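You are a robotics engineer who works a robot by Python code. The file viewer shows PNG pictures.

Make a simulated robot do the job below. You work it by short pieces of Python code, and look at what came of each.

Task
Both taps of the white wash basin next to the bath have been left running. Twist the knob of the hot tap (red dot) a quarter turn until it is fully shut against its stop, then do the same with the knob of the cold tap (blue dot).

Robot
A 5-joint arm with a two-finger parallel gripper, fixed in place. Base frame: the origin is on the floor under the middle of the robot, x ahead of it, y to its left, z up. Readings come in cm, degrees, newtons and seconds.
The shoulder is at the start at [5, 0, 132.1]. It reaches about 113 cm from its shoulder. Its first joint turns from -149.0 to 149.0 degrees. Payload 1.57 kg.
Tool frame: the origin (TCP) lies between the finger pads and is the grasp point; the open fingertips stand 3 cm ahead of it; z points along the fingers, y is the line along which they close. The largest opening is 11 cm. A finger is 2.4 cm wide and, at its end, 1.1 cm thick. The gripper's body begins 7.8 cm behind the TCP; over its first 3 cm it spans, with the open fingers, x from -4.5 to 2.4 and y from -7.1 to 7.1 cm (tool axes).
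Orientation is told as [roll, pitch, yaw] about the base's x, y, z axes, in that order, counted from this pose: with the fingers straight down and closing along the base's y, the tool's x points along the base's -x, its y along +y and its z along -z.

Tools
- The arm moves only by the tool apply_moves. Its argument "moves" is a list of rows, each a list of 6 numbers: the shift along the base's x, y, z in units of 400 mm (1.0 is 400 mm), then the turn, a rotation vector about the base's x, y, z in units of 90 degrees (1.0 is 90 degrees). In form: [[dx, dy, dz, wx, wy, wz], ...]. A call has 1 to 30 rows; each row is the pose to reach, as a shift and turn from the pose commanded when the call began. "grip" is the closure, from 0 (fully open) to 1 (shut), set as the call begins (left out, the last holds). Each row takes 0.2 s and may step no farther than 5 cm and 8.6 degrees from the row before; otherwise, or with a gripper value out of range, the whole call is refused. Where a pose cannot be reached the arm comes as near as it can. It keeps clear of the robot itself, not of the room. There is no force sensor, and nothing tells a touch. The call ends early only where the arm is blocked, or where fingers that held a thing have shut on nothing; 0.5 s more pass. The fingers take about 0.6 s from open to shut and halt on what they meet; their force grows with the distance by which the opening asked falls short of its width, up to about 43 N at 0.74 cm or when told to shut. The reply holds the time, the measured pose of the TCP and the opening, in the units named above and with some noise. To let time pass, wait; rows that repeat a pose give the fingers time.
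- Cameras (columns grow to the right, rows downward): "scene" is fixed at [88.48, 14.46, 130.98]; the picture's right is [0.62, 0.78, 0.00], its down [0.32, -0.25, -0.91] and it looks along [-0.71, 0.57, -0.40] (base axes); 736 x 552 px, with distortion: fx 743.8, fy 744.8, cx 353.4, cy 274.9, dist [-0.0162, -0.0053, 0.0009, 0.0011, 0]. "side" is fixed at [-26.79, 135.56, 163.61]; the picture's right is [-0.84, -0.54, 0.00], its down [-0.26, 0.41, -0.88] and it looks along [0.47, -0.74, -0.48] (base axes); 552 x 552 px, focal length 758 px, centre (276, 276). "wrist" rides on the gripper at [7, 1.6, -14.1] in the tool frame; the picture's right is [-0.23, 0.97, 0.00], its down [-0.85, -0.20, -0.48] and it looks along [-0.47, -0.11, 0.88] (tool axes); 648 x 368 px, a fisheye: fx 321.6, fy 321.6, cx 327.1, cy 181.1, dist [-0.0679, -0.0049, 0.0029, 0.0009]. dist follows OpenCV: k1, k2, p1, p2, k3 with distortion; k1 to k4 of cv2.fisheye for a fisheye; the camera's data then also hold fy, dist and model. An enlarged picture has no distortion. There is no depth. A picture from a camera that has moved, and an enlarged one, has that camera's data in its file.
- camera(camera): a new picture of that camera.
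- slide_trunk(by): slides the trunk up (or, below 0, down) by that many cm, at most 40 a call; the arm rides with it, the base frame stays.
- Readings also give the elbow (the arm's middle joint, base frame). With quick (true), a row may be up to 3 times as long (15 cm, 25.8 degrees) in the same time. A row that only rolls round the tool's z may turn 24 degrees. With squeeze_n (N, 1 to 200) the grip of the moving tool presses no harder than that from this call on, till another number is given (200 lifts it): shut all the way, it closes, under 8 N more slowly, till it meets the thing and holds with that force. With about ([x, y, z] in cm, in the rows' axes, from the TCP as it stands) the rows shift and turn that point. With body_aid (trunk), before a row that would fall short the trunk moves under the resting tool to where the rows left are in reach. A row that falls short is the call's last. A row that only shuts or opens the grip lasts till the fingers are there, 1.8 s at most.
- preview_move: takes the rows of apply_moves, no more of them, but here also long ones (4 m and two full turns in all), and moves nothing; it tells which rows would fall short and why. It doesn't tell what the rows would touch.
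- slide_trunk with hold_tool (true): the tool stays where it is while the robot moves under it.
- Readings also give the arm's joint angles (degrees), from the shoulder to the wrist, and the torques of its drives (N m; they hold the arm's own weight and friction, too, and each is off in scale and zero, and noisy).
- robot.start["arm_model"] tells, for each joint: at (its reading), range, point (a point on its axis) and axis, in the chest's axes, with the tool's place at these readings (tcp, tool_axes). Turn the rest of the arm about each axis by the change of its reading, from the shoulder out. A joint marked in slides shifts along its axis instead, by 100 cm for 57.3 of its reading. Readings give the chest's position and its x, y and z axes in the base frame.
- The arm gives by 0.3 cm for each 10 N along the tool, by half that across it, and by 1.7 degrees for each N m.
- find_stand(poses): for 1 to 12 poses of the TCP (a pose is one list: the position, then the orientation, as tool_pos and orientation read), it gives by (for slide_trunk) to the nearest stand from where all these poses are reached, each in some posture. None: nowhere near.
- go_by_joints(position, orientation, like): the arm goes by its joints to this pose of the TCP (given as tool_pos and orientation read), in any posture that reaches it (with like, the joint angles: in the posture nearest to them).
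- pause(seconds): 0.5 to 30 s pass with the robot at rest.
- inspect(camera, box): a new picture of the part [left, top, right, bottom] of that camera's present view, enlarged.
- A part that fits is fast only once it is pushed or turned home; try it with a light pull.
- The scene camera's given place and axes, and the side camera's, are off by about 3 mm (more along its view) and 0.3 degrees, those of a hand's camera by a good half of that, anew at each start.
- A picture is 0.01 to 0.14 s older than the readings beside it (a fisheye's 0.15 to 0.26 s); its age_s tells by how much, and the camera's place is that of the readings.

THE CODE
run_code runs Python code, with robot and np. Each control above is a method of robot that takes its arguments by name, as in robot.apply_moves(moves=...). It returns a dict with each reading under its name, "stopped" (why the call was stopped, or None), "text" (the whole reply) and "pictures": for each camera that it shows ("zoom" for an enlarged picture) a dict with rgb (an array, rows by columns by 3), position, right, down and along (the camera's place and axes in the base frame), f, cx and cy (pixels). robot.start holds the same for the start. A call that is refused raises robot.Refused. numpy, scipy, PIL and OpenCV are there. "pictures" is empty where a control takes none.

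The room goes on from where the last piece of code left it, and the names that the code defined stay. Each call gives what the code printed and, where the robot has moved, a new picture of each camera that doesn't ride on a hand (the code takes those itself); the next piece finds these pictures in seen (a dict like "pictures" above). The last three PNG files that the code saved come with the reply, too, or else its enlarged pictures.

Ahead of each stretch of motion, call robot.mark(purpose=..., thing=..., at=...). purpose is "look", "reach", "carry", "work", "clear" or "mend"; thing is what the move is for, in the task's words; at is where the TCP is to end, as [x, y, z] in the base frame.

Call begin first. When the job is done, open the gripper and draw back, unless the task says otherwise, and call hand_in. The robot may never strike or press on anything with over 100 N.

Request:
begin()

```text
The code runs in /workdir/runs/start0.
clock: 0.0
tool_pos: [-2.93, 58.9, 108.37]
orientation: [0.0, 0.0, 0.0]
opening: 11.0
joint angles: [-97.6, 0.0, 0.0, 4.2, 0.0, -90.0, 97.6]
joint torques: [0.07, -0.03, -0.02, -0.24, 0.02, 0.01, -0.01]
elbow: [-1.39, 48.67, 132.31]
trunk travel left (down, up): [-81.6, 15.4]
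chest position: [0.02, 0.01, 132.06]
chest axes: [[1.0, 0.0, 0.0001], [0.0, 1.0, -0.0001], [-0.0001, 0.0001, 1.0]]
at 0 s; pictures: scene, side
```

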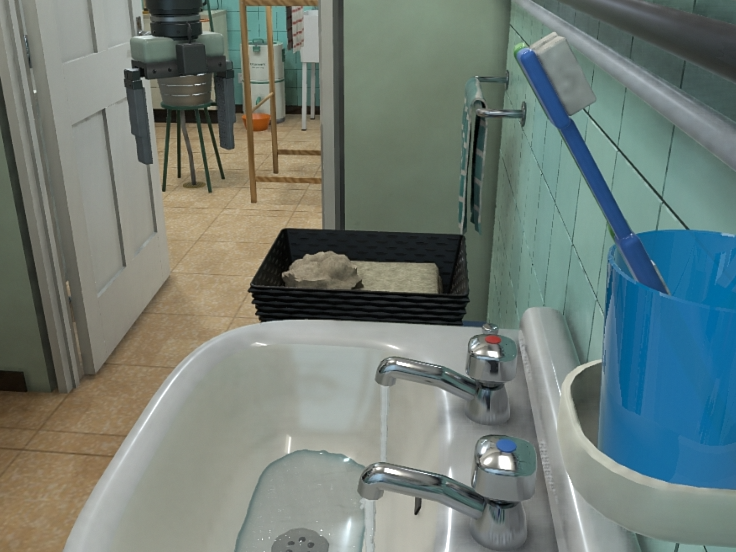

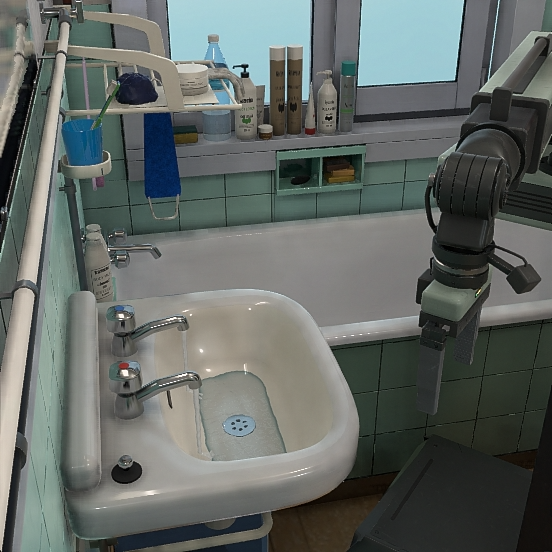

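```python
import json
s=robot.start
for k,v in s.items():
    if k not in('pictures','text'): print(k,v)
for k,v in s['pictures'].items(): print(k,{a:b for a,b in v.items() if a!='rgb'})
z1=robot.inspect(camera='scene',box=[420,300,560,440])
z2=robot.inspect(camera='scene',box=[430,412,570,552])
z3=robot.inspect(camera='side',box=[80,290,220,430])
for z in (z1,z2,z3):
    print({a:b for a,b in z['pictures']['zoom'].items() if a!='rgb'}, z['pictures']['zoom']['rgb'].shape)
```

```text
stopped None
clock 0.0
tool_pos [-2.93, 58.9, 108.37]
orientation [0.0, 0.0, 0.0]
opening 11.0
joint angles [-97.6, 0.0, 0.0, 4.2, 0.0, -90.0, 97.6]
joint torques [0.07, -0.03, -0.02, -0.24, 0.02, 0.01, -0.01]
elbow [-1.39, 48.67, 132.31]
trunk travel left (down, up) [-81.6, 15.4]
chest position [0.02, 0.01, 132.06]
chest axes [[1.0, 0.0, 0.0001], [0.0, 1.0, -0.0001], [-0.0001, 0.0001, 1.0]]
arm_model {'at': [-97.58, 0.01, 0.0, 4.25, -0.01, -90.0, 97.58], 'range': [[-147.0, 147.0], [0.0, 0.0], [0.0, 0.0], [0.0, 22.0], [-164.0, 164.0], [-115.0, 115.0], [-172.0, 172.0]], 'point': [[5.01, -0.01, -10.99], [5.01, -0.01, 0.01], [-0.26, 39.64, 0.02], [-1.5, 48.98, 0.02], [-1.5, 48.98, 0.02], [-2.82, 58.89, 0.02], [-2.82, 58.89, -6.48]], 'axis': [[-0.0001, 0.0001, -1.0], [0.0, 0.0, 0.0], [0.0, 0.0, 0.0], [-0.1319, 0.9913, 0.0001], [-0.1319, 0.9913, 0.0001], [0.9913, 0.1319, 0.0], [0.0, 0.0, -1.0]], 'slides': [False, False, False, True, False, False, False], 'tcp': [-2.82, 58.89, -23.78], 'tool_axes': [[-1.0, 0.0, 0.0], [0.0, 1.0, 0.0], [0.0, 0.0, -1.0]]}
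scene {'position': array([ 88.48,  14.46, 130.98]), 'right': array([0.6241, 0.7814, 0.    ]), 'down': array([ 0.316 , -0.2524, -0.9146]), 'along': array([-0.7146,  0.5708, -0.4044]), 'f': 743.8, 'cx': 353.4, 'cy': 274.9, 'fy': 744.8, 'dist': array([-0.0162, -0.0053,  0.0009,  0.0011,  0.    ]), 'model': 'radial', 'age_s': 0.042}
wrist {'position': array([ -9.87,  60.52, 122.37]), 'right': array([ 2.266e-01,  9.740e-01, -8.000e-04]), 'down': array([ 0.8551, -0.1985,  0.4789]), 'along': array([ 0.4663, -0.1091, -0.8779]), 'f': 321.6, 'cx': 327.1, 'cy': 181.1, 'fy': 321.6, 'dist': array([-0.0679, -0.0049,  0.0029,  0.0009]), 'model': 'fisheye', 'age_s': 0.225}
side {'position': array([-26.79, 135.56, 163.61]), 'right': array([-0.8411, -0.5409,  0.    ]), 'down': array([-0.2605,  0.4051, -0.8764]), 'along': array([ 0.474 , -0.7371, -0.4816]), 'f': 758.3, 'cx': 276.0, 'cy': 276.0, 'age_s': 0.034}
{'position': array([ 88.48,  14.46, 130.98]), 'right': array([0.6241, 0.7814, 0.    ]), 'down': array([ 0.316 , -0.2524, -0.9146]), 'along': array([-0.7146,  0.5708, -0.4044]), 'f': 2925.2, 'cx': -169.6, 'cy': -98.4, 'age_s': 0.042} (550, 736, 3)
{'position': array([ 88.48,  14.46, 130.98]), 'right': array([0.6241, 0.7814, 0.    ]), 'down': array([ 0.316 , -0.2524, -0.9146]), 'along': array([-0.7146,  0.5708, -0.4044]), 'f': 2916.4, 'cx': -207.6, 'cy': -537.0, 'age_s': 0.042} (550, 736, 3)
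{'position': array([-26.79, 135.56, 163.61]), 'right': array([-0.8411, -0.5409,  0.    ]), 'down': array([-0.2605,  0.4051, -0.8764]), 'along': array([ 0.474 , -0.7371, -0.4816]), 'f': 2989.9, 'cx': 772.8, 'cy': -55.2, 'age_s': 0.034} (552, 552, 3)
at 0 s; pictures: 002_zoom.png, 003_zoom.png, 004_zoom.png
```

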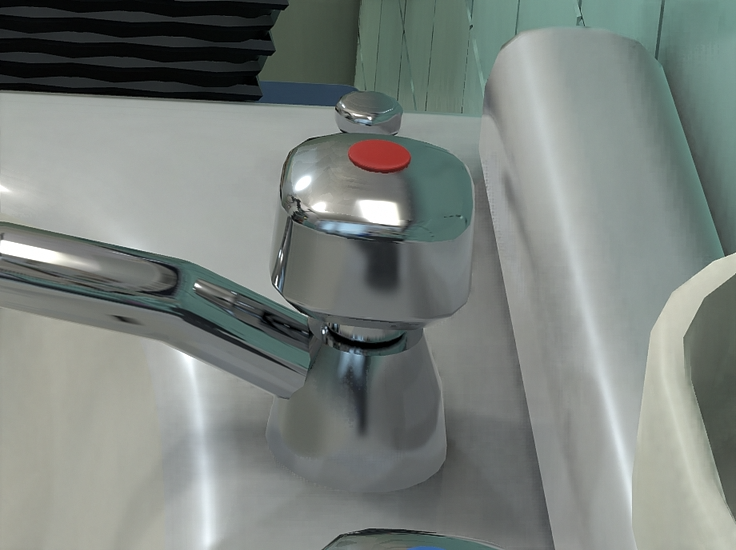

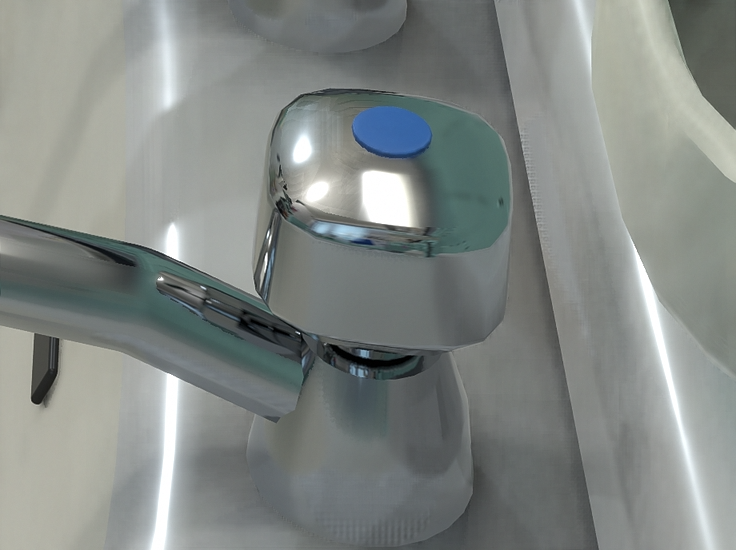

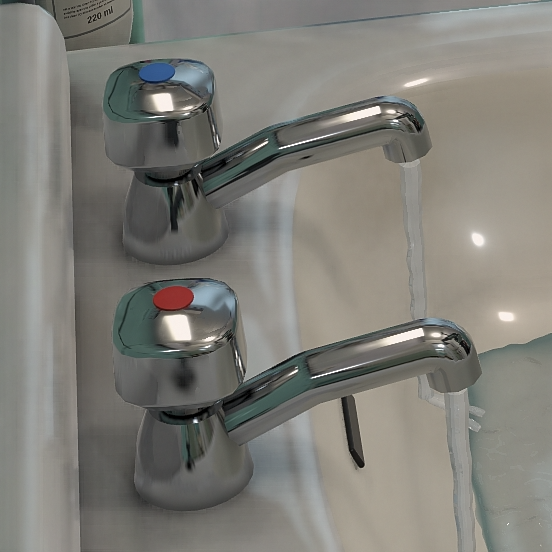

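```python
import cv2
from PIL import Image
Z1,Z2,Z3=[z['pictures']['zoom'] for z in (z1,z2,z3)]
SC=s['pictures']['scene'];SD=s['pictures']['side']
def ray(c,u,v):
    if c.get('model')=='fisheye':
        K=np.array([[c['f'],0,c['cx']],[0,c['fy'],c['cy']],[0,0,1]])
        x,y=cv2.fisheye.undistortPoints(np.array([[[u,v]]],float),K,np.array(c['dist']))[0,0]
    elif 'dist' in c:
        K=np.array([[c['f'],0,c['cx']],[0,c['fy'],c['cy']],[0,0,1]])
        x,y=cv2.undistortPoints(np.array([[[u,v]]],float),K,np.array(c['dist']))[0,0]
    else:
        x=(u-c['cx'])/c['f'];y=(v-c['cy'])/c['f']
    d=c['right']*x+c['down']*y+c['along']
    return np.array(c['position']),d/np.linalg.norm(d)
def proj(c,P):
    P=np.atleast_2d(P)-c['position']
    q=np.stack([P@c['right'],P@c['down'],P@c['along']],1)
    if 'dist' in c:
        K=np.array([[c['f'],0,c['cx']],[0,c['fy'],c['cy']],[0,0,1]])
        if c.get('model')=='fisheye':
            return cv2.fisheye.projectPoints(q[None],np.zeros(3),np.zeros(3),K,np.array(c['dist']))[0][0]
        return cv2.projectPoints(q,np.zeros(3),np.zeros(3),K,np.array(c['dist']))[0][:,0]
    return q[:,:2]/q[:,2:]*c['f']+[c['cx'],c['cy']]
def tri(*rs):
    A=np.zeros((3,3));b=np.zeros(3)
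    for o,d in rs:
        M=np.eye(3)-np.outer(d,d);A+=M;b+=M@o
    p=np.linalg.solve(A,b)
    return p,[round(float(np.linalg.norm(np.cross(p-o,d))),2) for o,d in rs]
def onz(r,z):
    o,d=r;return o+d*(z-o[2])/d[2]
hot,e=tri(ray(Z1,380,155),ray(Z3,173,298));print(hot,e)
cold,e=tri(ray(Z2,392,131),ray(Z3,156.5,72));print(cold,e)
print('spout hot',tri(ray(SC,385,383),ray(Z3,456,386)))
print('spout cold',tri(ray(SC,370,496),ray(Z3,408,157)))
print('plug',tri(ray(SC,490,326),ray(SD,125,459)))
print('cup', tri(ray(SC,700,268),ray(SD,82,124)))
print('brush', tri(ray(SC,522,45),ray(SD,116,82)))
d=hot-cold;print(d,np.degrees(np.arctan2(d[1],d[0])))
z4=robot.inspect(camera='side',box=[30,0,260,230])
Image.fromarray(s['pictures']['wrist']['rgb']).save('w.png')
Image.fromarray(z4['pictures']['zoom']['rgb']).save('z4.png')
z5=robot.inspect(camera='side',box=[330,200,552,422])
Image.fromarray(z5['pictures']['zoom']['rgb']).save('z5.png')
```

```text
[45.48658773 66.95717651 94.49393036] [0.01, 0.01]
[57.94819729 54.51337972 94.49347176] [0.02, 0.02]
spout hot (array([37.70406542, 59.33017694, 88.50638974]), [0.01, 0.01])
spout cold (array([50.33052279, 46.75932825, 88.45347327]), [0.03, 0.03])
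plug (array([35.89253054, 77.90715469, 88.48158929]), [0.05, 0.05])
cup (array([ 77.20803086,  39.85697287, 120.47306613]), [0.28, 0.28])
brush (array([ 72.02540125,  35.17831531, 128.04201703]), [0.29, 0.29])
[-1.24616096e+01  1.24437968e+01  4.58598844e-04] 135.04097889642009
at 0 s; pictures: w.png, z4.png, z5.png
```

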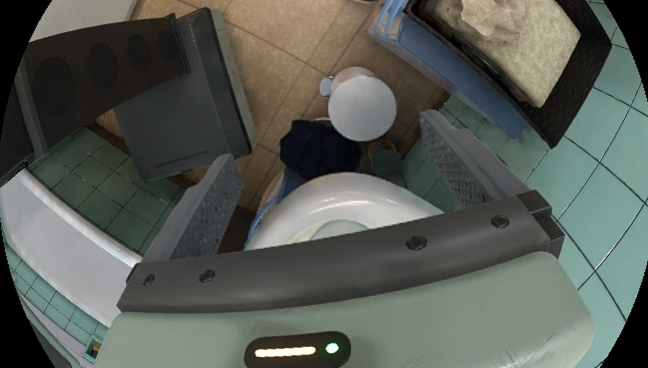

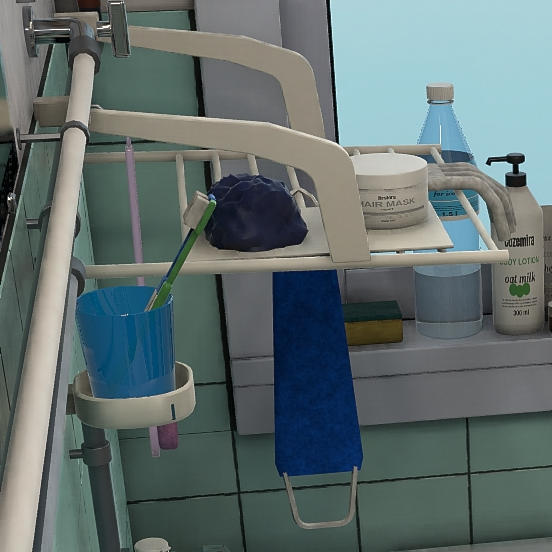

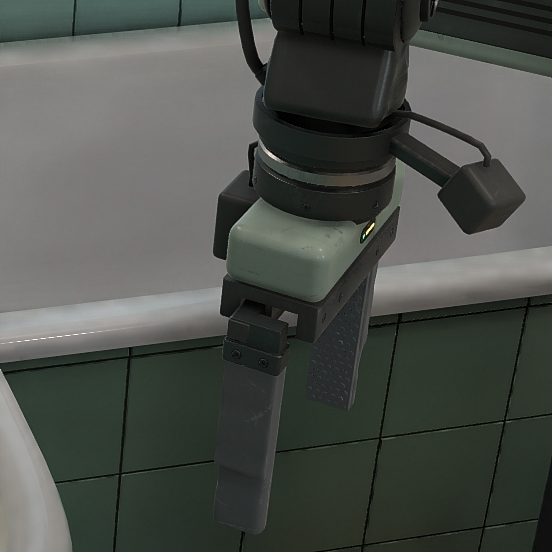

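```python
N=np.array([1,1,0])/2**.5;U=np.array([1,-1,0])/2**.5
def nuz(p): return np.round([p@N,p@U,p[2]],2)
def tri2(r1,r2):
    (o1,d1),(o2,d2)=r1,r2
    f=lambda p:np.array([p@N,p[2]])
    t=np.linalg.solve(np.stack([f(d1),-f(d2)],1),f(o2)-f(o1));return f(o1)+t[0]*f(d1)
print(nuz(hot),nuz(cold),nuz(SC['position']),nuz(SD['position']))
def onn(r,n):
    o,d=r;return o+d*(n-o@N)/(d@N)
print('back ledge far end top', nuz(tri(ray(SC,541,309),ray(SD,80,478))[0]))
print('white pipe?',tri2(ray(SC,736,145),ray(SD,28,250)))
print('dark pipe?',tri2(ray(SC,736,55),ray(SD,28,250)))
a=robot.inspect(camera='side',box=[0,0,276,276]);b=robot.inspect(camera='side',box=[0,276,276,552]);c=robot.inspect(camera='scene',box=[368,0,736,276])
for n_,r in zip('abc',(a,b,c)): Image.fromarray(r['pictures']['zoom']['rgb']).save(n_+'.png')
```

```text
[ 79.51 -15.18  94.49] [79.52  2.43 94.49] [ 72.79  52.34 130.98] [  76.91 -114.8   163.61]
back ledge far end top [ 86.75 -33.21  89.4 ]
white pipe? [ 89.15915696 121.08697719]
dark pipe? [ 87.74050095 126.01265627]
at 0 s; pictures: a.png, b.png, c.png
```

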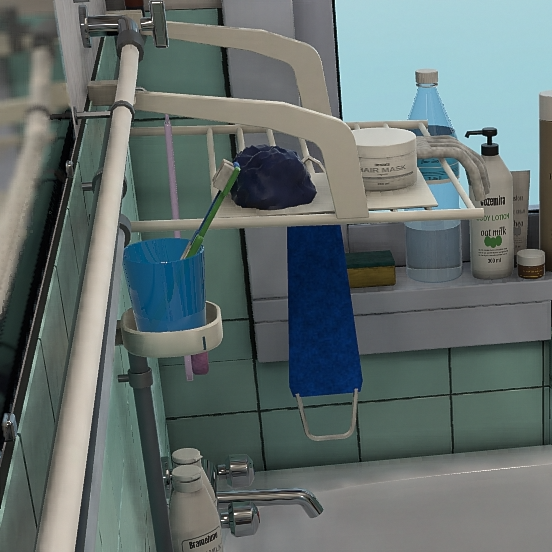

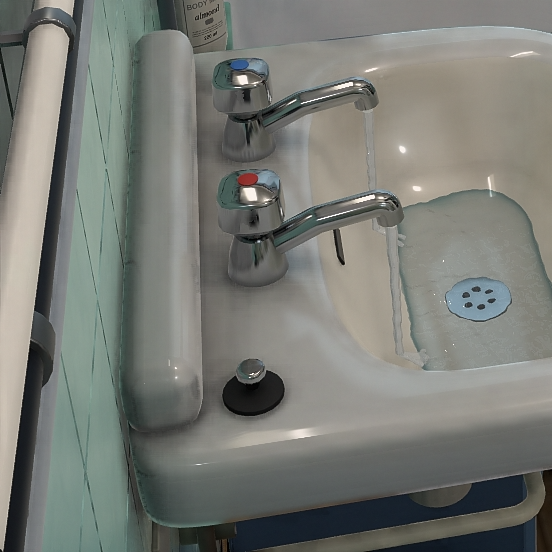

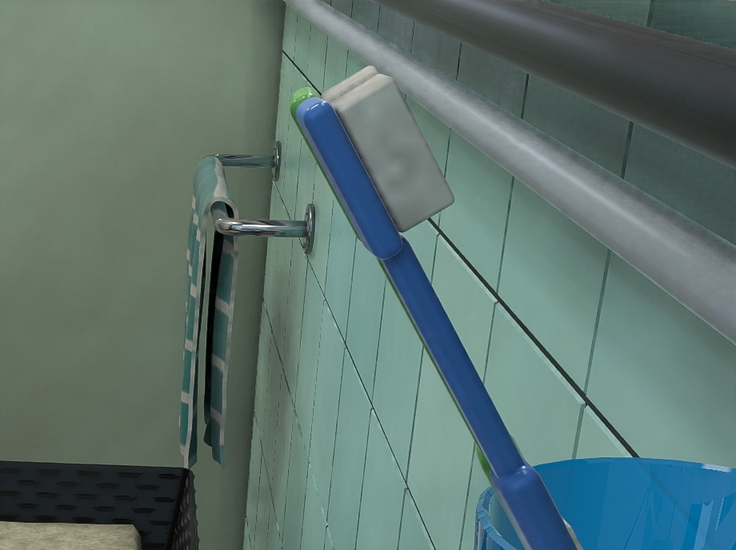

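```python
def zoom(cam,P,half):
    c=SC if cam=='scene' else SD
    u,v=proj(c,P)[0]
    W,H=(736,552) if cam=='scene' else (552,552)
    hw=half*W/H
    u=min(max(u,hw),W-hw);v=min(max(v,half),H-half)
    return robot.inspect(camera=cam,box=[int(u-hw),int(v-half),int(u+hw),int(v+half)])['pictures']['zoom']
H1=zoom('scene',hot-[0,0,2.5],42);H2=zoom('side',hot-[0,0,2.5],35)
C1=zoom('scene',cold-[0,0,2.5],46);C2=zoom('side',cold-[0,0,2.5],35)
def hcat(ims):
    h=max(i.shape[0] for i in ims)
    return np.concatenate([np.pad(i,((0,h-i.shape[0]),(0,0),(0,0))) for i in ims],1)
Image.fromarray(hcat([H1['rgb'],H2['rgb']])).save('h.png');Image.fromarray(hcat([C1['rgb'],C2['rgb']])).save('c.png')
def ortho(c,P,z,half=4,res=60):
    g=np.arange(-half,half,1/res)
    A,B=np.meshgrid(g,g)
    pts=np.array([P[0],P[1],z])+A[...,None]*U-B[...,None]*N
    uv=proj(c,pts.reshape(-1,3)).reshape(len(g),len(g),2).astype(np.float32)
    return cv2.remap(c['rgb'],uv[...,0],uv[...,1],cv2.INTER_CUBIC)
Image.fromarray(np.concatenate([hcat([ortho(H1,hot,93.1),ortho(H2,hot,93.1)]),hcat([ortho(C1,cold,93.1),ortho(C2,cold,93.1)])],0)).save('o.png')
print(H1['rgb'].shape,H2['rgb'].shape,C1['rgb'].shape)
```

```text
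(550, 736, 3) (552, 552, 3) (550, 736, 3)
at 0 s; pictures: h.png, c.png, o.png
```

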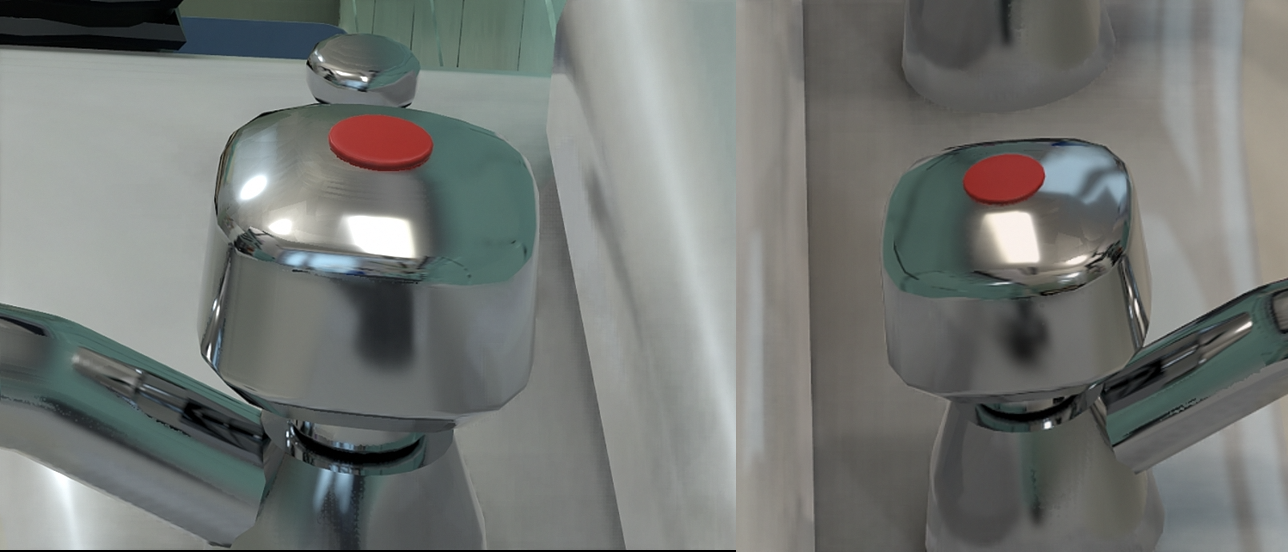

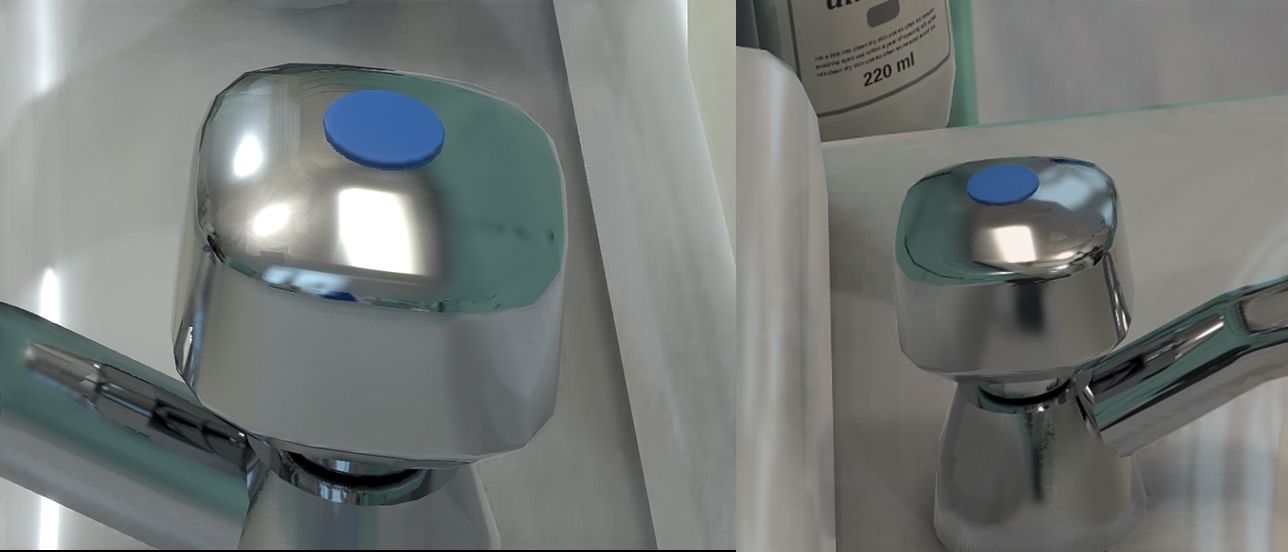

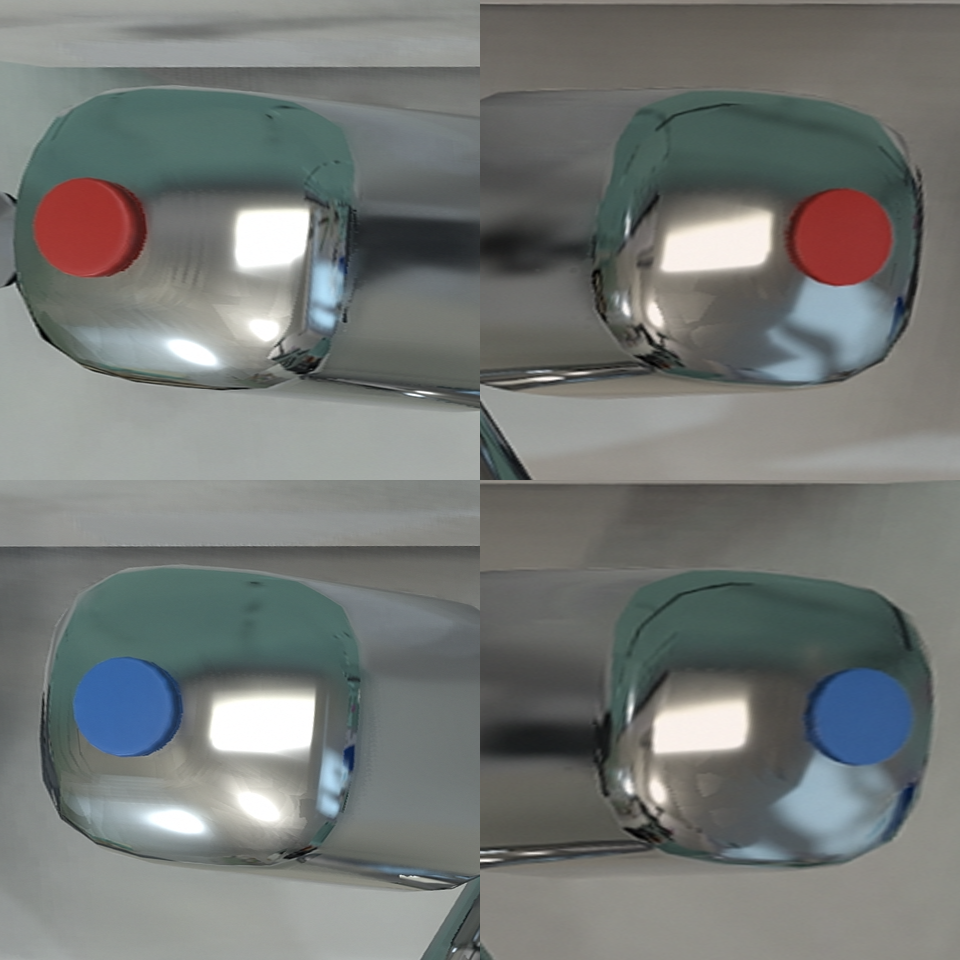

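```python
from scipy.optimize import least_squares
from scipy.spatial import ConvexHull
def onu(r,u):
    o,d=r;return o+d*(u-o@U)/(d@U)
for p in [(280,303),(230,281),(188,262),(100,243),(0,222)]: print('spout top',nuz(onu(ray(Z1,*p),hot@U)))
print('dark pipe',tri2(ray(SC,736,55),ray(SD,13,490)),'trim',tri2(ray(SC,736,145),ray(SD,20,500)))
pts={'H1':[(232,133),(262,113),(300,105),(450,117),(497,134),(525,155),(537,185),(538,250),(534,330),(528,388),(500,408),(455,418),(250,399),(215,375),(201,352),(199,335),(207,260),(216,180),(221,155)],
'H2':[(890,185),(903,170),(945,150),(985,142),(1040,138),(1080,139),(1106,146),(1128,167),(1137,200),(1146,260),(1151,315),(1143,350),(1125,370),(950,398),(908,386),(890,366),(885,300),(882,235)],
'C1':[(215,98),(245,72),(285,64),(340,63),(400,69),(470,85),(520,108),(548,135),(565,175),(568,230),(562,320),(554,412),(524,447),(470,461),(240,430),(200,404),(177,370),(172,335),(183,240),(197,135)],
'C2':[(908,188),(925,175),(958,163),(1000,157),(1050,156),(1093,163),(1114,179),(1122,215),(1129,270),(1132,320),(1123,345),(955,380),(918,369),(900,347),(896,290),(896,225)]}
cams=dict(H1=H1,H2=H2,C1=C1,C2=C2)
def model(c,th,q,n=72):
    p,z0,r0,z1_,r1,z2_,r2=q
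    t=np.linspace(0,2*np.pi,n,endpoint=False)
    rr=(abs(np.cos(t))**p+abs(np.sin(t))**p)**(-1/p)
    a=t+np.radians(45+th)
    return np.concatenate([np.stack([c[0]+r*rr*np.cos(a),c[1]+r*rr*np.sin(a),np.full(n,z)],1) for z,r in((z0,r0),(z1_,r1),(z2_,r2))])
def res(x):
    out=[]
    for k,P in pts.items():
        P=np.array(P,float)-([736,0] if k[1]=='2' else [0,0])
        M=model(hot if k[0]=='H' else cold,x[0] if k[0]=='H' else x[1],x[2:9])
        h=ConvexHull(proj(cams[k],M))
        out+=list((P@h.equations[:,:2].T+h.equations[:,2]).max(1))
    return np.array(out)
r=least_squares(res,[-8,-8,3.5,90.5,2.45,93.3,2.3,93.9,1.9],loss='soft_l1')
print(r.x.round(2),np.abs(r.fun).mean())
FIT=r.x
ims=[]
for k in pts:
    im=cams[k]['rgb'].copy()
    M=model(hot if k[0]=='H' else cold,r.x[0] if k[0]=='H' else r.x[1],r.x[2:9])
    for u,v in proj(cams[k],M): cv2.circle(im,(int(u),int(v)),1,(255,255,0),-1)
    ims.append(im)
Image.fromarray(np.concatenate([hcat(ims[:2]),hcat(ims[2:])],0)).save('fit.png')
# check camera calibration against the fingers
im1=robot.inspect(camera='scene',box=[100,60,260,180])['pictures']['zoom'];im2=z5['pictures']['zoom']
T=np.array(s['tool_pos']);o=[]
for c in (im1,im2):
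    im=c['rgb'].copy()
    for sy in(-1,1):
        for yy in (5.5,6.6):
            for xx in(-1.2,1.2):
                u,v=proj(c,T+[xx,sy*yy,-3])[0];cv2.circle(im,(int(u),int(v)),2,(255,0,0),-1)
    o.append(im)
Image.fromarray(hcat(o)).save('fing.png')
```

```text
spout top [ 77.23 -15.18  89.89]
spout top [ 75.88 -15.18  90.48]
spout top [ 74.75 -15.18  90.99]
spout top [ 72.42 -15.18  91.41]
spout top [ 69.76 -15.18  91.88]
dark pipe [ 86.15478678 126.53949894] trim [ 86.53543189 122.67263573]
code5:15: RuntimeWarning: overflow encountered in power
  rr=(abs(np.cos(t))**p+abs(np.sin(t))**p)**(-1/p)
code5:15: RuntimeWarning: divide by zero encountered in power
  rr=(abs(np.cos(t))**p+abs(np.sin(t))**p)**(-1/p)
code2:18: RuntimeWarning: invalid value encountered in matmul
  q=np.stack([P@c['right'],P@c['down'],P@c['along']],1)
code2:24: RuntimeWarning: invalid value encountered in divide
  return q[:,:2]/q[:,2:]*c['f']+[c['cx'],c['cy']]
Traceback (most recent call last):
  File "code5", line 26, in <module>
    r=least_squares(res,[-8,-8,3.5,90.5,2.45,93.3,2.3,93.9,1.9],loss='soft_l1')
  File "code5", line 23, in res
    h=ConvexHull(proj(cams[k],M))
ValueError: Points cannot contain NaN
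at 0 s; pictures: none, as the robot has not moved
```

```python
r=least_squares(res,[-8,-8,3.5,90.5,2.45,93.3,2.3,93.9,1.9],bounds=([-40,-40,2,89,2,92,1.8,93.3,1],[30,30,8,92,3,94,3,94.5,2.4]),x_scale=[5,5,.5,.2,.1,.2,.1,.2,.1])
print(r.x.round(2),np.abs(r.fun).mean())
FIT=r.x
ims=[]
for k in pts:
    im=cams[k]['rgb'].copy()
    M=model(hot if k[0]=='H' else cold,r.x[0] if k[0]=='H' else r.x[1],r.x[2:9])
    for u,v in proj(cams[k],M): cv2.circle(im,(int(u),int(v)),1,(255,255,0),-1)
    ims.append(im)
Image.fromarray(np.concatenate([hcat(ims[:2]),hcat(ims[2:])],0)).save('fit.png')
im1=robot.inspect(camera='scene',box=[100,60,260,180])['pictures']['zoom'];im2=z5['pictures']['zoom']
T=np.array(s['tool_pos']);o=[]
for c in (im1,im2):
    im=c['rgb'].copy()
    for sy in(-1,1):
        for yy in (5.5,6.6):
            for xx in(-1.2,1.2):
                u,v=proj(c,T+[xx,sy*yy,-3])[0];cv2.circle(im,(int(u),int(v)),2,(255,0,0),-1)
    o.append(im)
Image.fromarray(hcat(o)).save('fing.png')
```

```text
[-3.29 -4.54  2.97 91.1   2.6  93.66  2.45 93.84  2.27] 1.023162571144959
at 0 s; pictures: fit.png, fing.png
```

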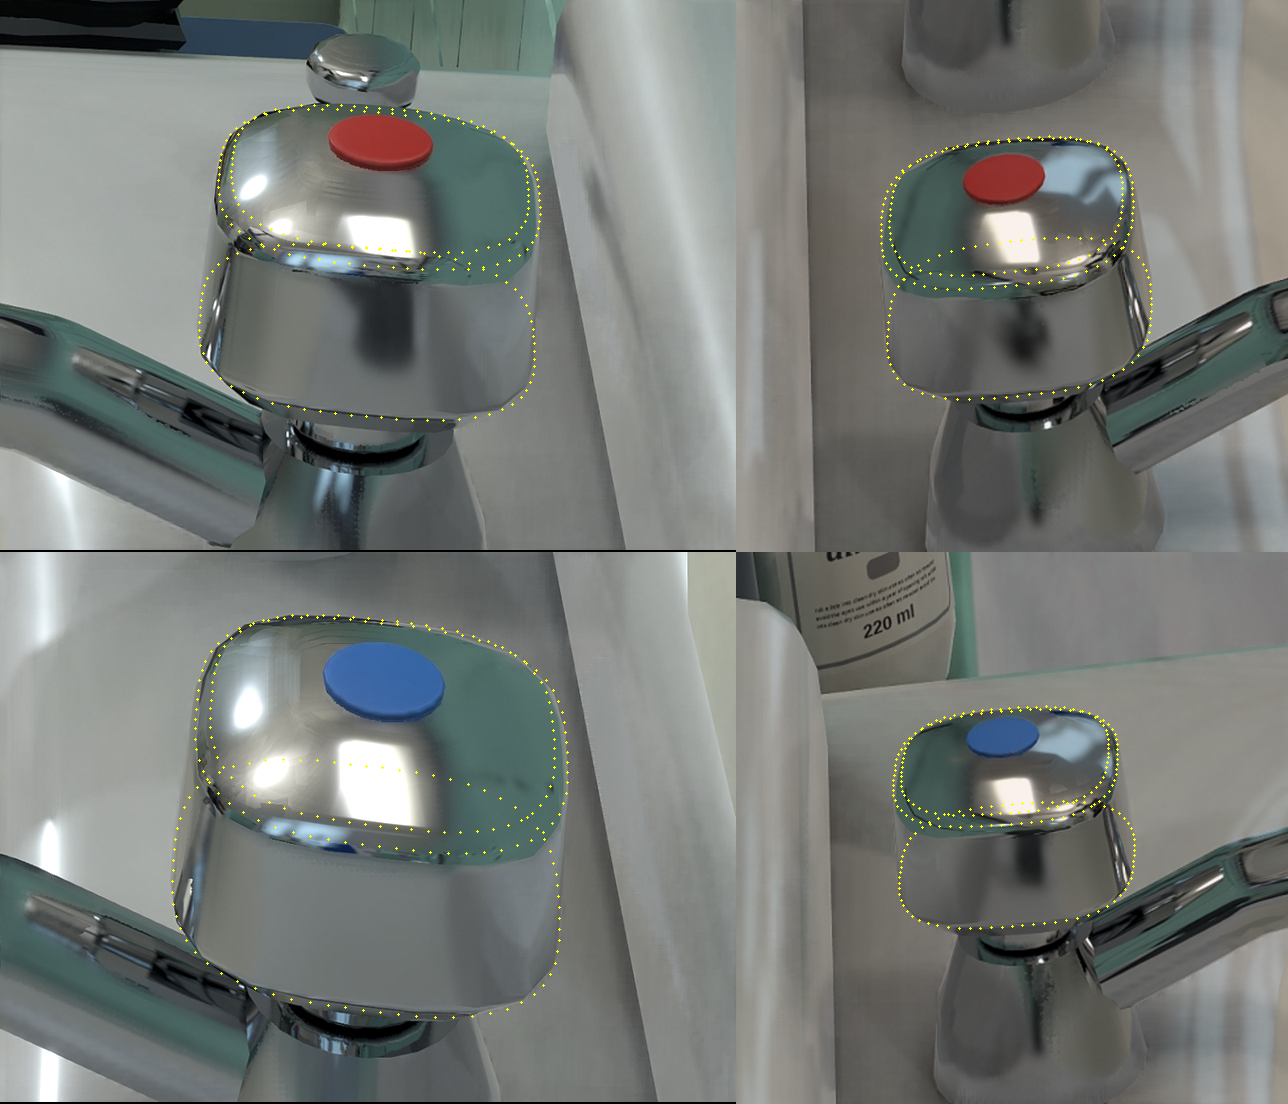

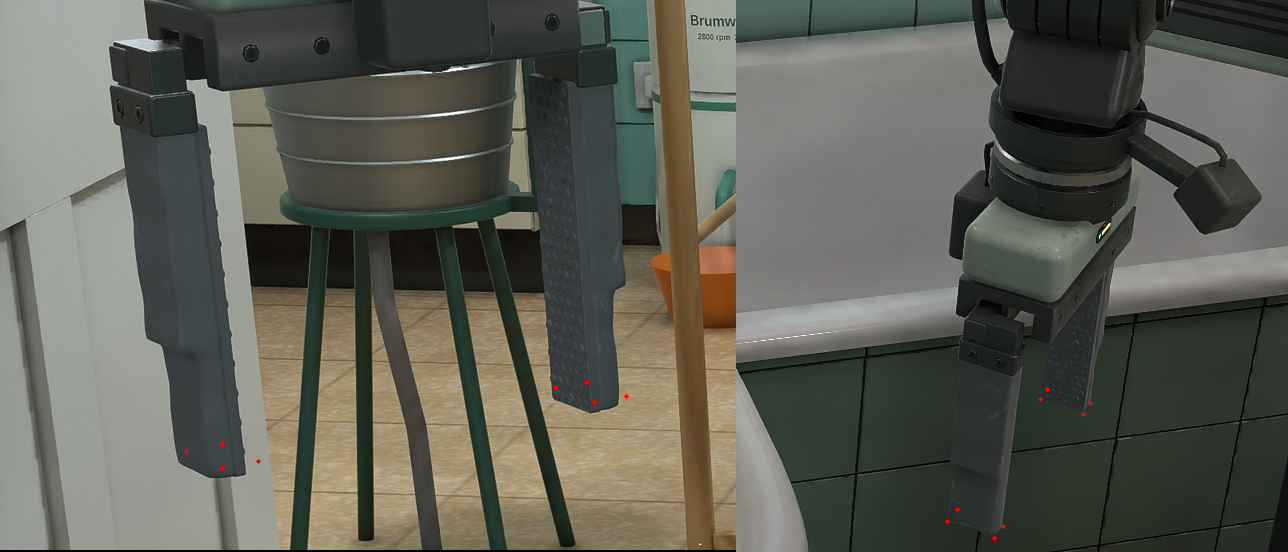

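```python
T=np.array(s['tool_pos'])
def row(d,yaw): return [d[0]/40,d[1]/40,d[2]/40,0,0,yaw/90]
hv=np.array([hot[0],hot[1],99.5]);g=np.array([hot[0],hot[1],94.4])
print(robot.preview_move(moves=[row(hv-T,41),row(g-T,41),row(g-T,-49)])['text'])
print(robot.find_stand(poses=[[*hv,0,0,41],[*g,0,0,41],[*g,0,0,-49],[cold[0],cold[1],94.4,0,0,41]])['text'])
n=16
rows=[row((hv-T)*k/n,41*k/n) for k in range(1,n+1)]
print(robot.preview_move(moves=rows)['text'])
```

```text
would fall short: row 1, 2, 3 (row 1: the arm can't take that pose from this posture; short by 48.6 cm and 40.0 degrees; no clear posture reaches the last pose from here; with body_aid the robot looks for a place from which the rows are in reach)
by: None
would fall short: row 1, 2, 3, 4, 5, 6, 7, 8, 9, 10, 11, 12, 13, 14, 15, 16 (row 1: the arm can't take that pose from this posture; short by 2.1 cm and 2.0 degrees; no clear posture reaches the last pose from here; with body_aid the robot looks for a place from which the rows are in reach)
at 0 s; pictures: scene, side
```

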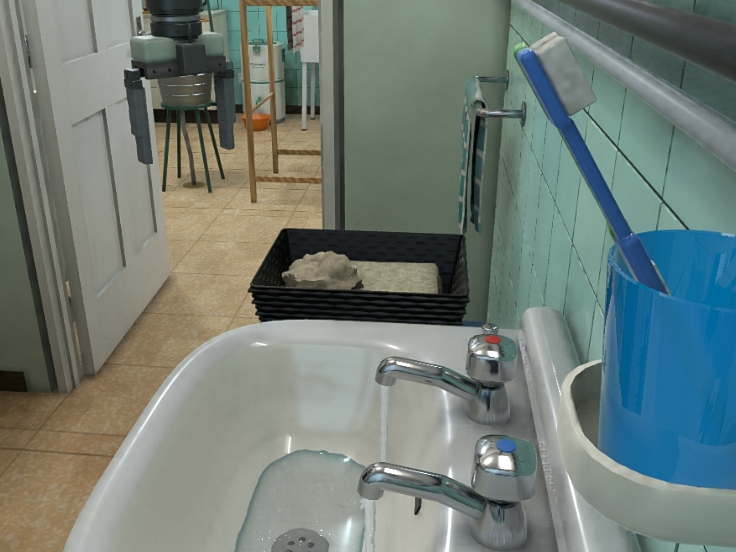

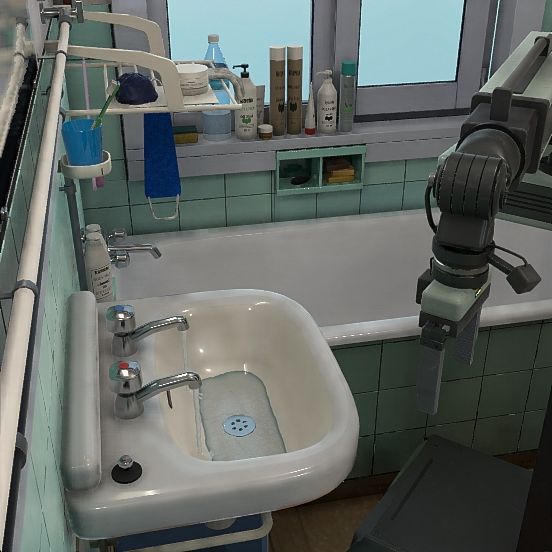

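```python
hl=np.array([hot[0],hot[1],T[2]])
print('level',robot.preview_move(moves=[row((hl-T)*k/n,41*k/n) for k in range(1,n+1)])['text'])
print('level+turn',robot.preview_move(moves=[row(hl-T,41),row(hl-T,-49)])['text'])
for dz in(-0.2,-0.5,-1,-3,-5):
    print(dz,robot.preview_move(moves=[row([0,0,dz],0)])['text'])
print(robot.find_stand(poses=[[*g,0,0,41],[*g,0,0,-49],[cold[0],cold[1],94.4,0,0,41]])['text'])
print(robot.find_stand(poses=[[*hv,0,0,41]])['text'])
help(robot.apply_moves);help(robot.slide_trunk)
```

```text
level would fall short: row 16 (row 16: the arm can't take that pose from this posture; short by 2.2 cm and 2.0 degrees; another posture of the arm reaches the last pose; with body_aid the robot looks for a place from which the rows are in reach)
level+turn every row is in reach
-0.2 every row is in reach
-0.5 would fall short: row 1 (row 1: the arm can't take that pose from this posture; short by 0.5 cm and 0.0 degrees; no clear posture reaches the last pose from here; with body_aid the robot looks for a place from which the rows are in reach)
-1 would fall short: row 1 (row 1: the arm can't take that pose from this posture; short by 1.0 cm and 0.0 degrees; no clear posture reaches the last pose from here; with body_aid the robot looks for a place from which the rows are in reach)
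-3 would fall short: row 1 (row 1: the arm can't take that pose from this posture; short by 2.9 cm and 0.0 degrees; no clear posture reaches the last pose from here; with body_aid the robot looks for a place from which the rows are in reach)
-5 would fall short: row 1 (row 1: the arm can't take that pose from this posture; short by 4.9 cm and 0.0 degrees; the last pose is in reach with the trunk moved by -5.0 cm; with body_aid the robot looks for a place from which the rows are in reach)
by: None
by: None
Help on function call in module __main__:

call(**given)

Help on function call in module __main__:

call(**given)
at 0 s; pictures: scene, side
```

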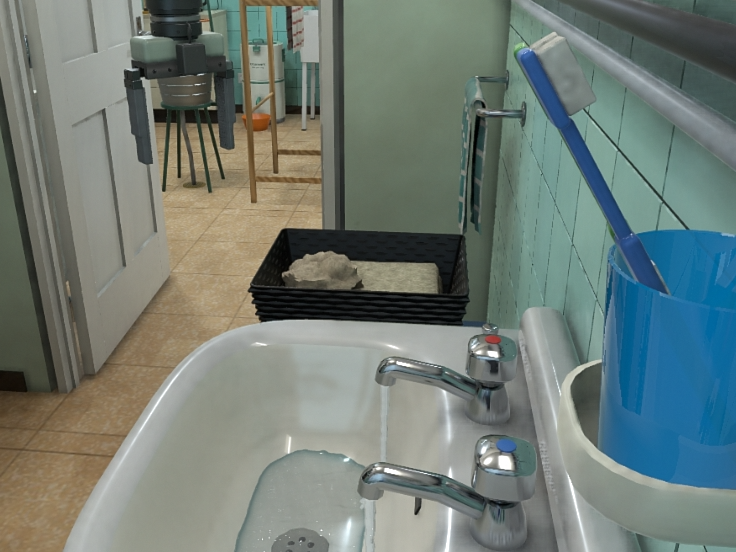

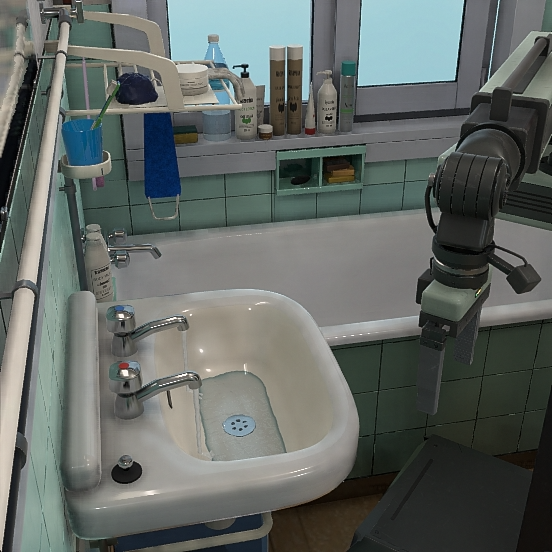

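```python
A_,B_,C_=[r_['pictures']['zoom'] for r_ in (a,b)]+[robot.inspect(camera='scene',box=[368,0,736,276])['pictures']['zoom']]
def line(r):
    o,d=r;o=np.array([o@N,o[2]]);d=np.array([d@N,d[2]]);d/=np.linalg.norm(d);n_=np.array([-d[1],d[0]]);return n_,n_@o
L=[line(ray(C_,736,168)),line(ray(C_,736,48)),line(ray(B_,40,400))]
sg=[1,-1,1]
x=np.linalg.solve(np.array([[*l[0],-g_] for l,g_ in zip(L,sg)]),np.array([l[1] for l in L]));print('dark pipe n,z,r',x)
for p in [(60,100),(15,100)]:
    print('white edge',[nuz(onz(ray(B_,*p),z)) for z in(130,135,140)])
w=robot.inspect(camera='side',box=[372,70,552,300])['pictures']['zoom']
im=w['rgb'].copy()
Wc=T+[0,0,23.78];ad=np.array([-0.1319,0.9913,0]);ax=np.array([0.9913,0.1319,0])
for sx in(-3.2,3.2):
    for t in np.linspace(0,2*np.pi,40):
        u,v=proj(w,Wc+sx*ax+3.2*(np.cos(t)*ad+np.sin(t)*np.array([0,0,1])))[0];cv2.circle(im,(int(u),int(v)),1,(255,255,0),-1)
Image.fromarray(im).save('wr.png')
Image.fromarray(robot.inspect(camera='side',box=[0,400,152,552])['pictures']['zoom']['rgb']).save('p.png')
def ease(n): 
    t=np.arange(1,n+1)/n;return t*t*(3-2*t)
for n in(16,17,18,20):
    print(n,robot.preview_move(moves=[row((hl-T)*k,41*k) for k in ease(n)])['text'])
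```

```text
dark pipe n,z,r [ 87.1297972  126.31592748   1.24373758]
white edge [array([ 85.49, -59.08, 130.  ]), array([ 84.22, -67.37, 135.  ]), array([ 82.94, -75.66, 140.  ])]
white edge [array([ 87.3 , -58.69, 130.  ]), array([ 85.76, -67.03, 135.  ]), array([ 84.21, -75.38, 140.  ])]
16 every row is in reach
17 every row is in reach
18 would fall short: row 16 (row 16: the arm can't take that pose from this posture; short by 1.1 cm and 1.0 degrees; another posture of the arm reaches the last pose; with body_aid the robot looks for a place from which the rows are in reach)
20 would fall short: row 16 (row 16: the arm can't take that pose from this posture; short by 1.8 cm and 1.0 degrees; another posture of the arm reaches the last pose; with body_aid the robot looks for a place from which the rows are in reach)
at 0 s; pictures: scene, side, wr.png, p.png
```

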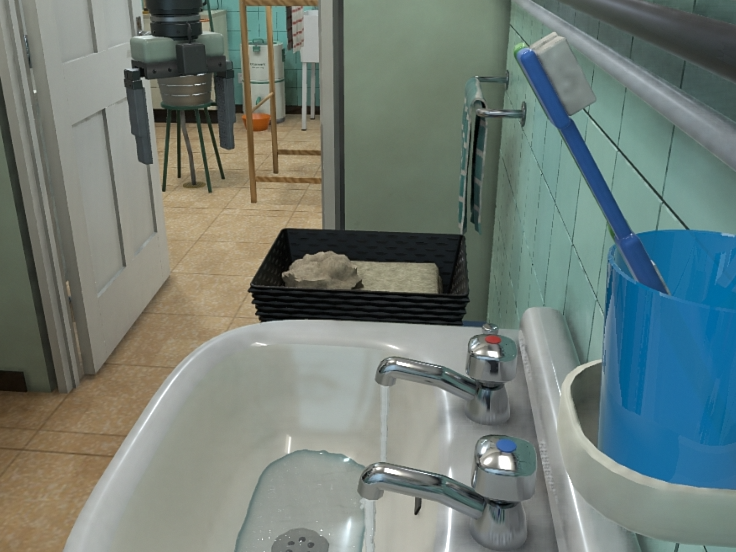

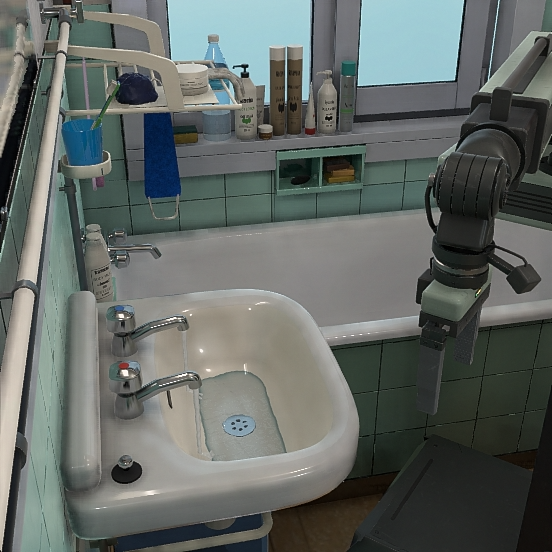

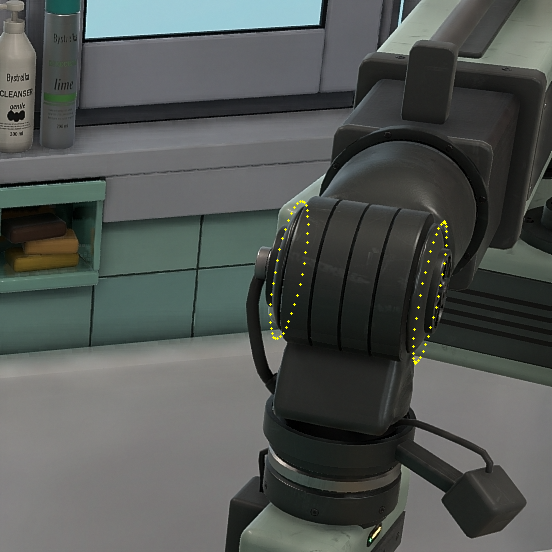

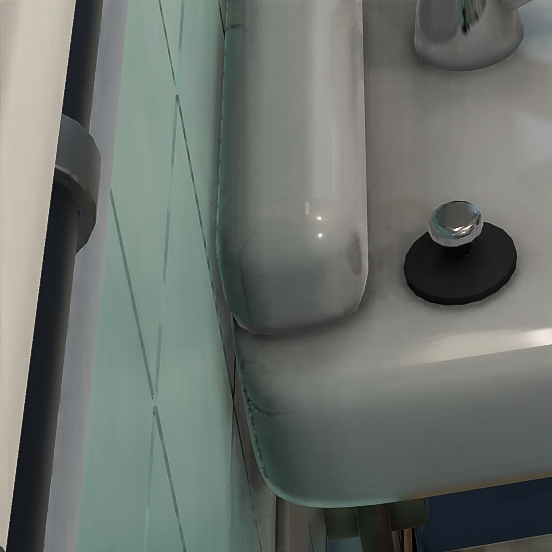

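```python
def show(r): print({k:r[k] for k in ('stopped','clock','tool_pos','orientation','opening','joint angles','joint torques')})
robot.mark(purpose='reach',thing='knob of the hot tap (red dot)',at=[float(hot[0]),float(hot[1]),94.4])
r=robot.slide_trunk(by=-9.3);show(r)
T0=np.array([-2.87,58.9,0])
d=np.array([hot[0],hot[1],0])-T0
rows=[row(d*k,41*k) for k in ease(16)]
pv=robot.preview_move(moves=rows)['text'];print(pv)
if 'every row' in pv:
    r=robot.apply_moves(moves=rows,grip=0.35);show(r)
    P=np.array(r['tool_pos'])
    V1=zoom('scene',hot+[0,0,2],70);V2=zoom('side',hot+[0,0,2],55);W=robot.camera(camera='wrist')['pictures']['wrist']
    def tips(P,yaw,op):
        a=np.radians(yaw);X=np.array([np.cos(a),np.sin(a),0]);Y=np.array([-np.sin(a),np.cos(a),0])
        return np.array([P+xx*X+sy*yy*Y+[0,0,-3] for sy in(-1,1) for yy in(op/2,op/2+1.1) for xx in(-1.2,1.2)])
    def dots(c,Ps,col=(255,255,0),rad=2):
        im=c['rgb'].copy()
        for u,v in proj(c,Ps): cv2.circle(im,(int(round(u)),int(round(v))),rad,col,-1)
        return im
    tp=tips(P,r['orientation'][2],r['opening'])
    Image.fromarray(hcat([dots(V1,tp),dots(V2,tp)])).save('v.png')
    Image.fromarray(cv2.resize(dots(W,np.vstack([tp,hot,cold]),rad=1),None,fx=2,fy=2)).save('w.png')
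```

```text
{'stopped': None, 'clock': 1.6, 'tool_pos': [-2.86, 58.84, 98.95], 'orientation': [0.0, 0.0, 0.0], 'opening': 11.0, 'joint angles': [-97.6, 0.0, 0.0, 4.3, 0.0, -90.0, 97.6], 'joint torques': [0.01, -0.02, 0.01, -0.14, 0.02, 0.02, -0.01]}
every row is in reach
{'stopped': None, 'clock': 5.2, 'tool_pos': [45.46, 67.17, 99.09], 'orientation': [0.2, 0.2, 40.7], 'opening': 7.2, 'joint angles': [-58.8, 0.0, 0.0, 15.1, 0.2, -90.1, 18.2], 'joint torques': [-0.16, -0.01, -0.02, -0.23, -0.07, 0.07, 0.03]}
at 5 s; pictures: scene, side, v.png, w.png
```

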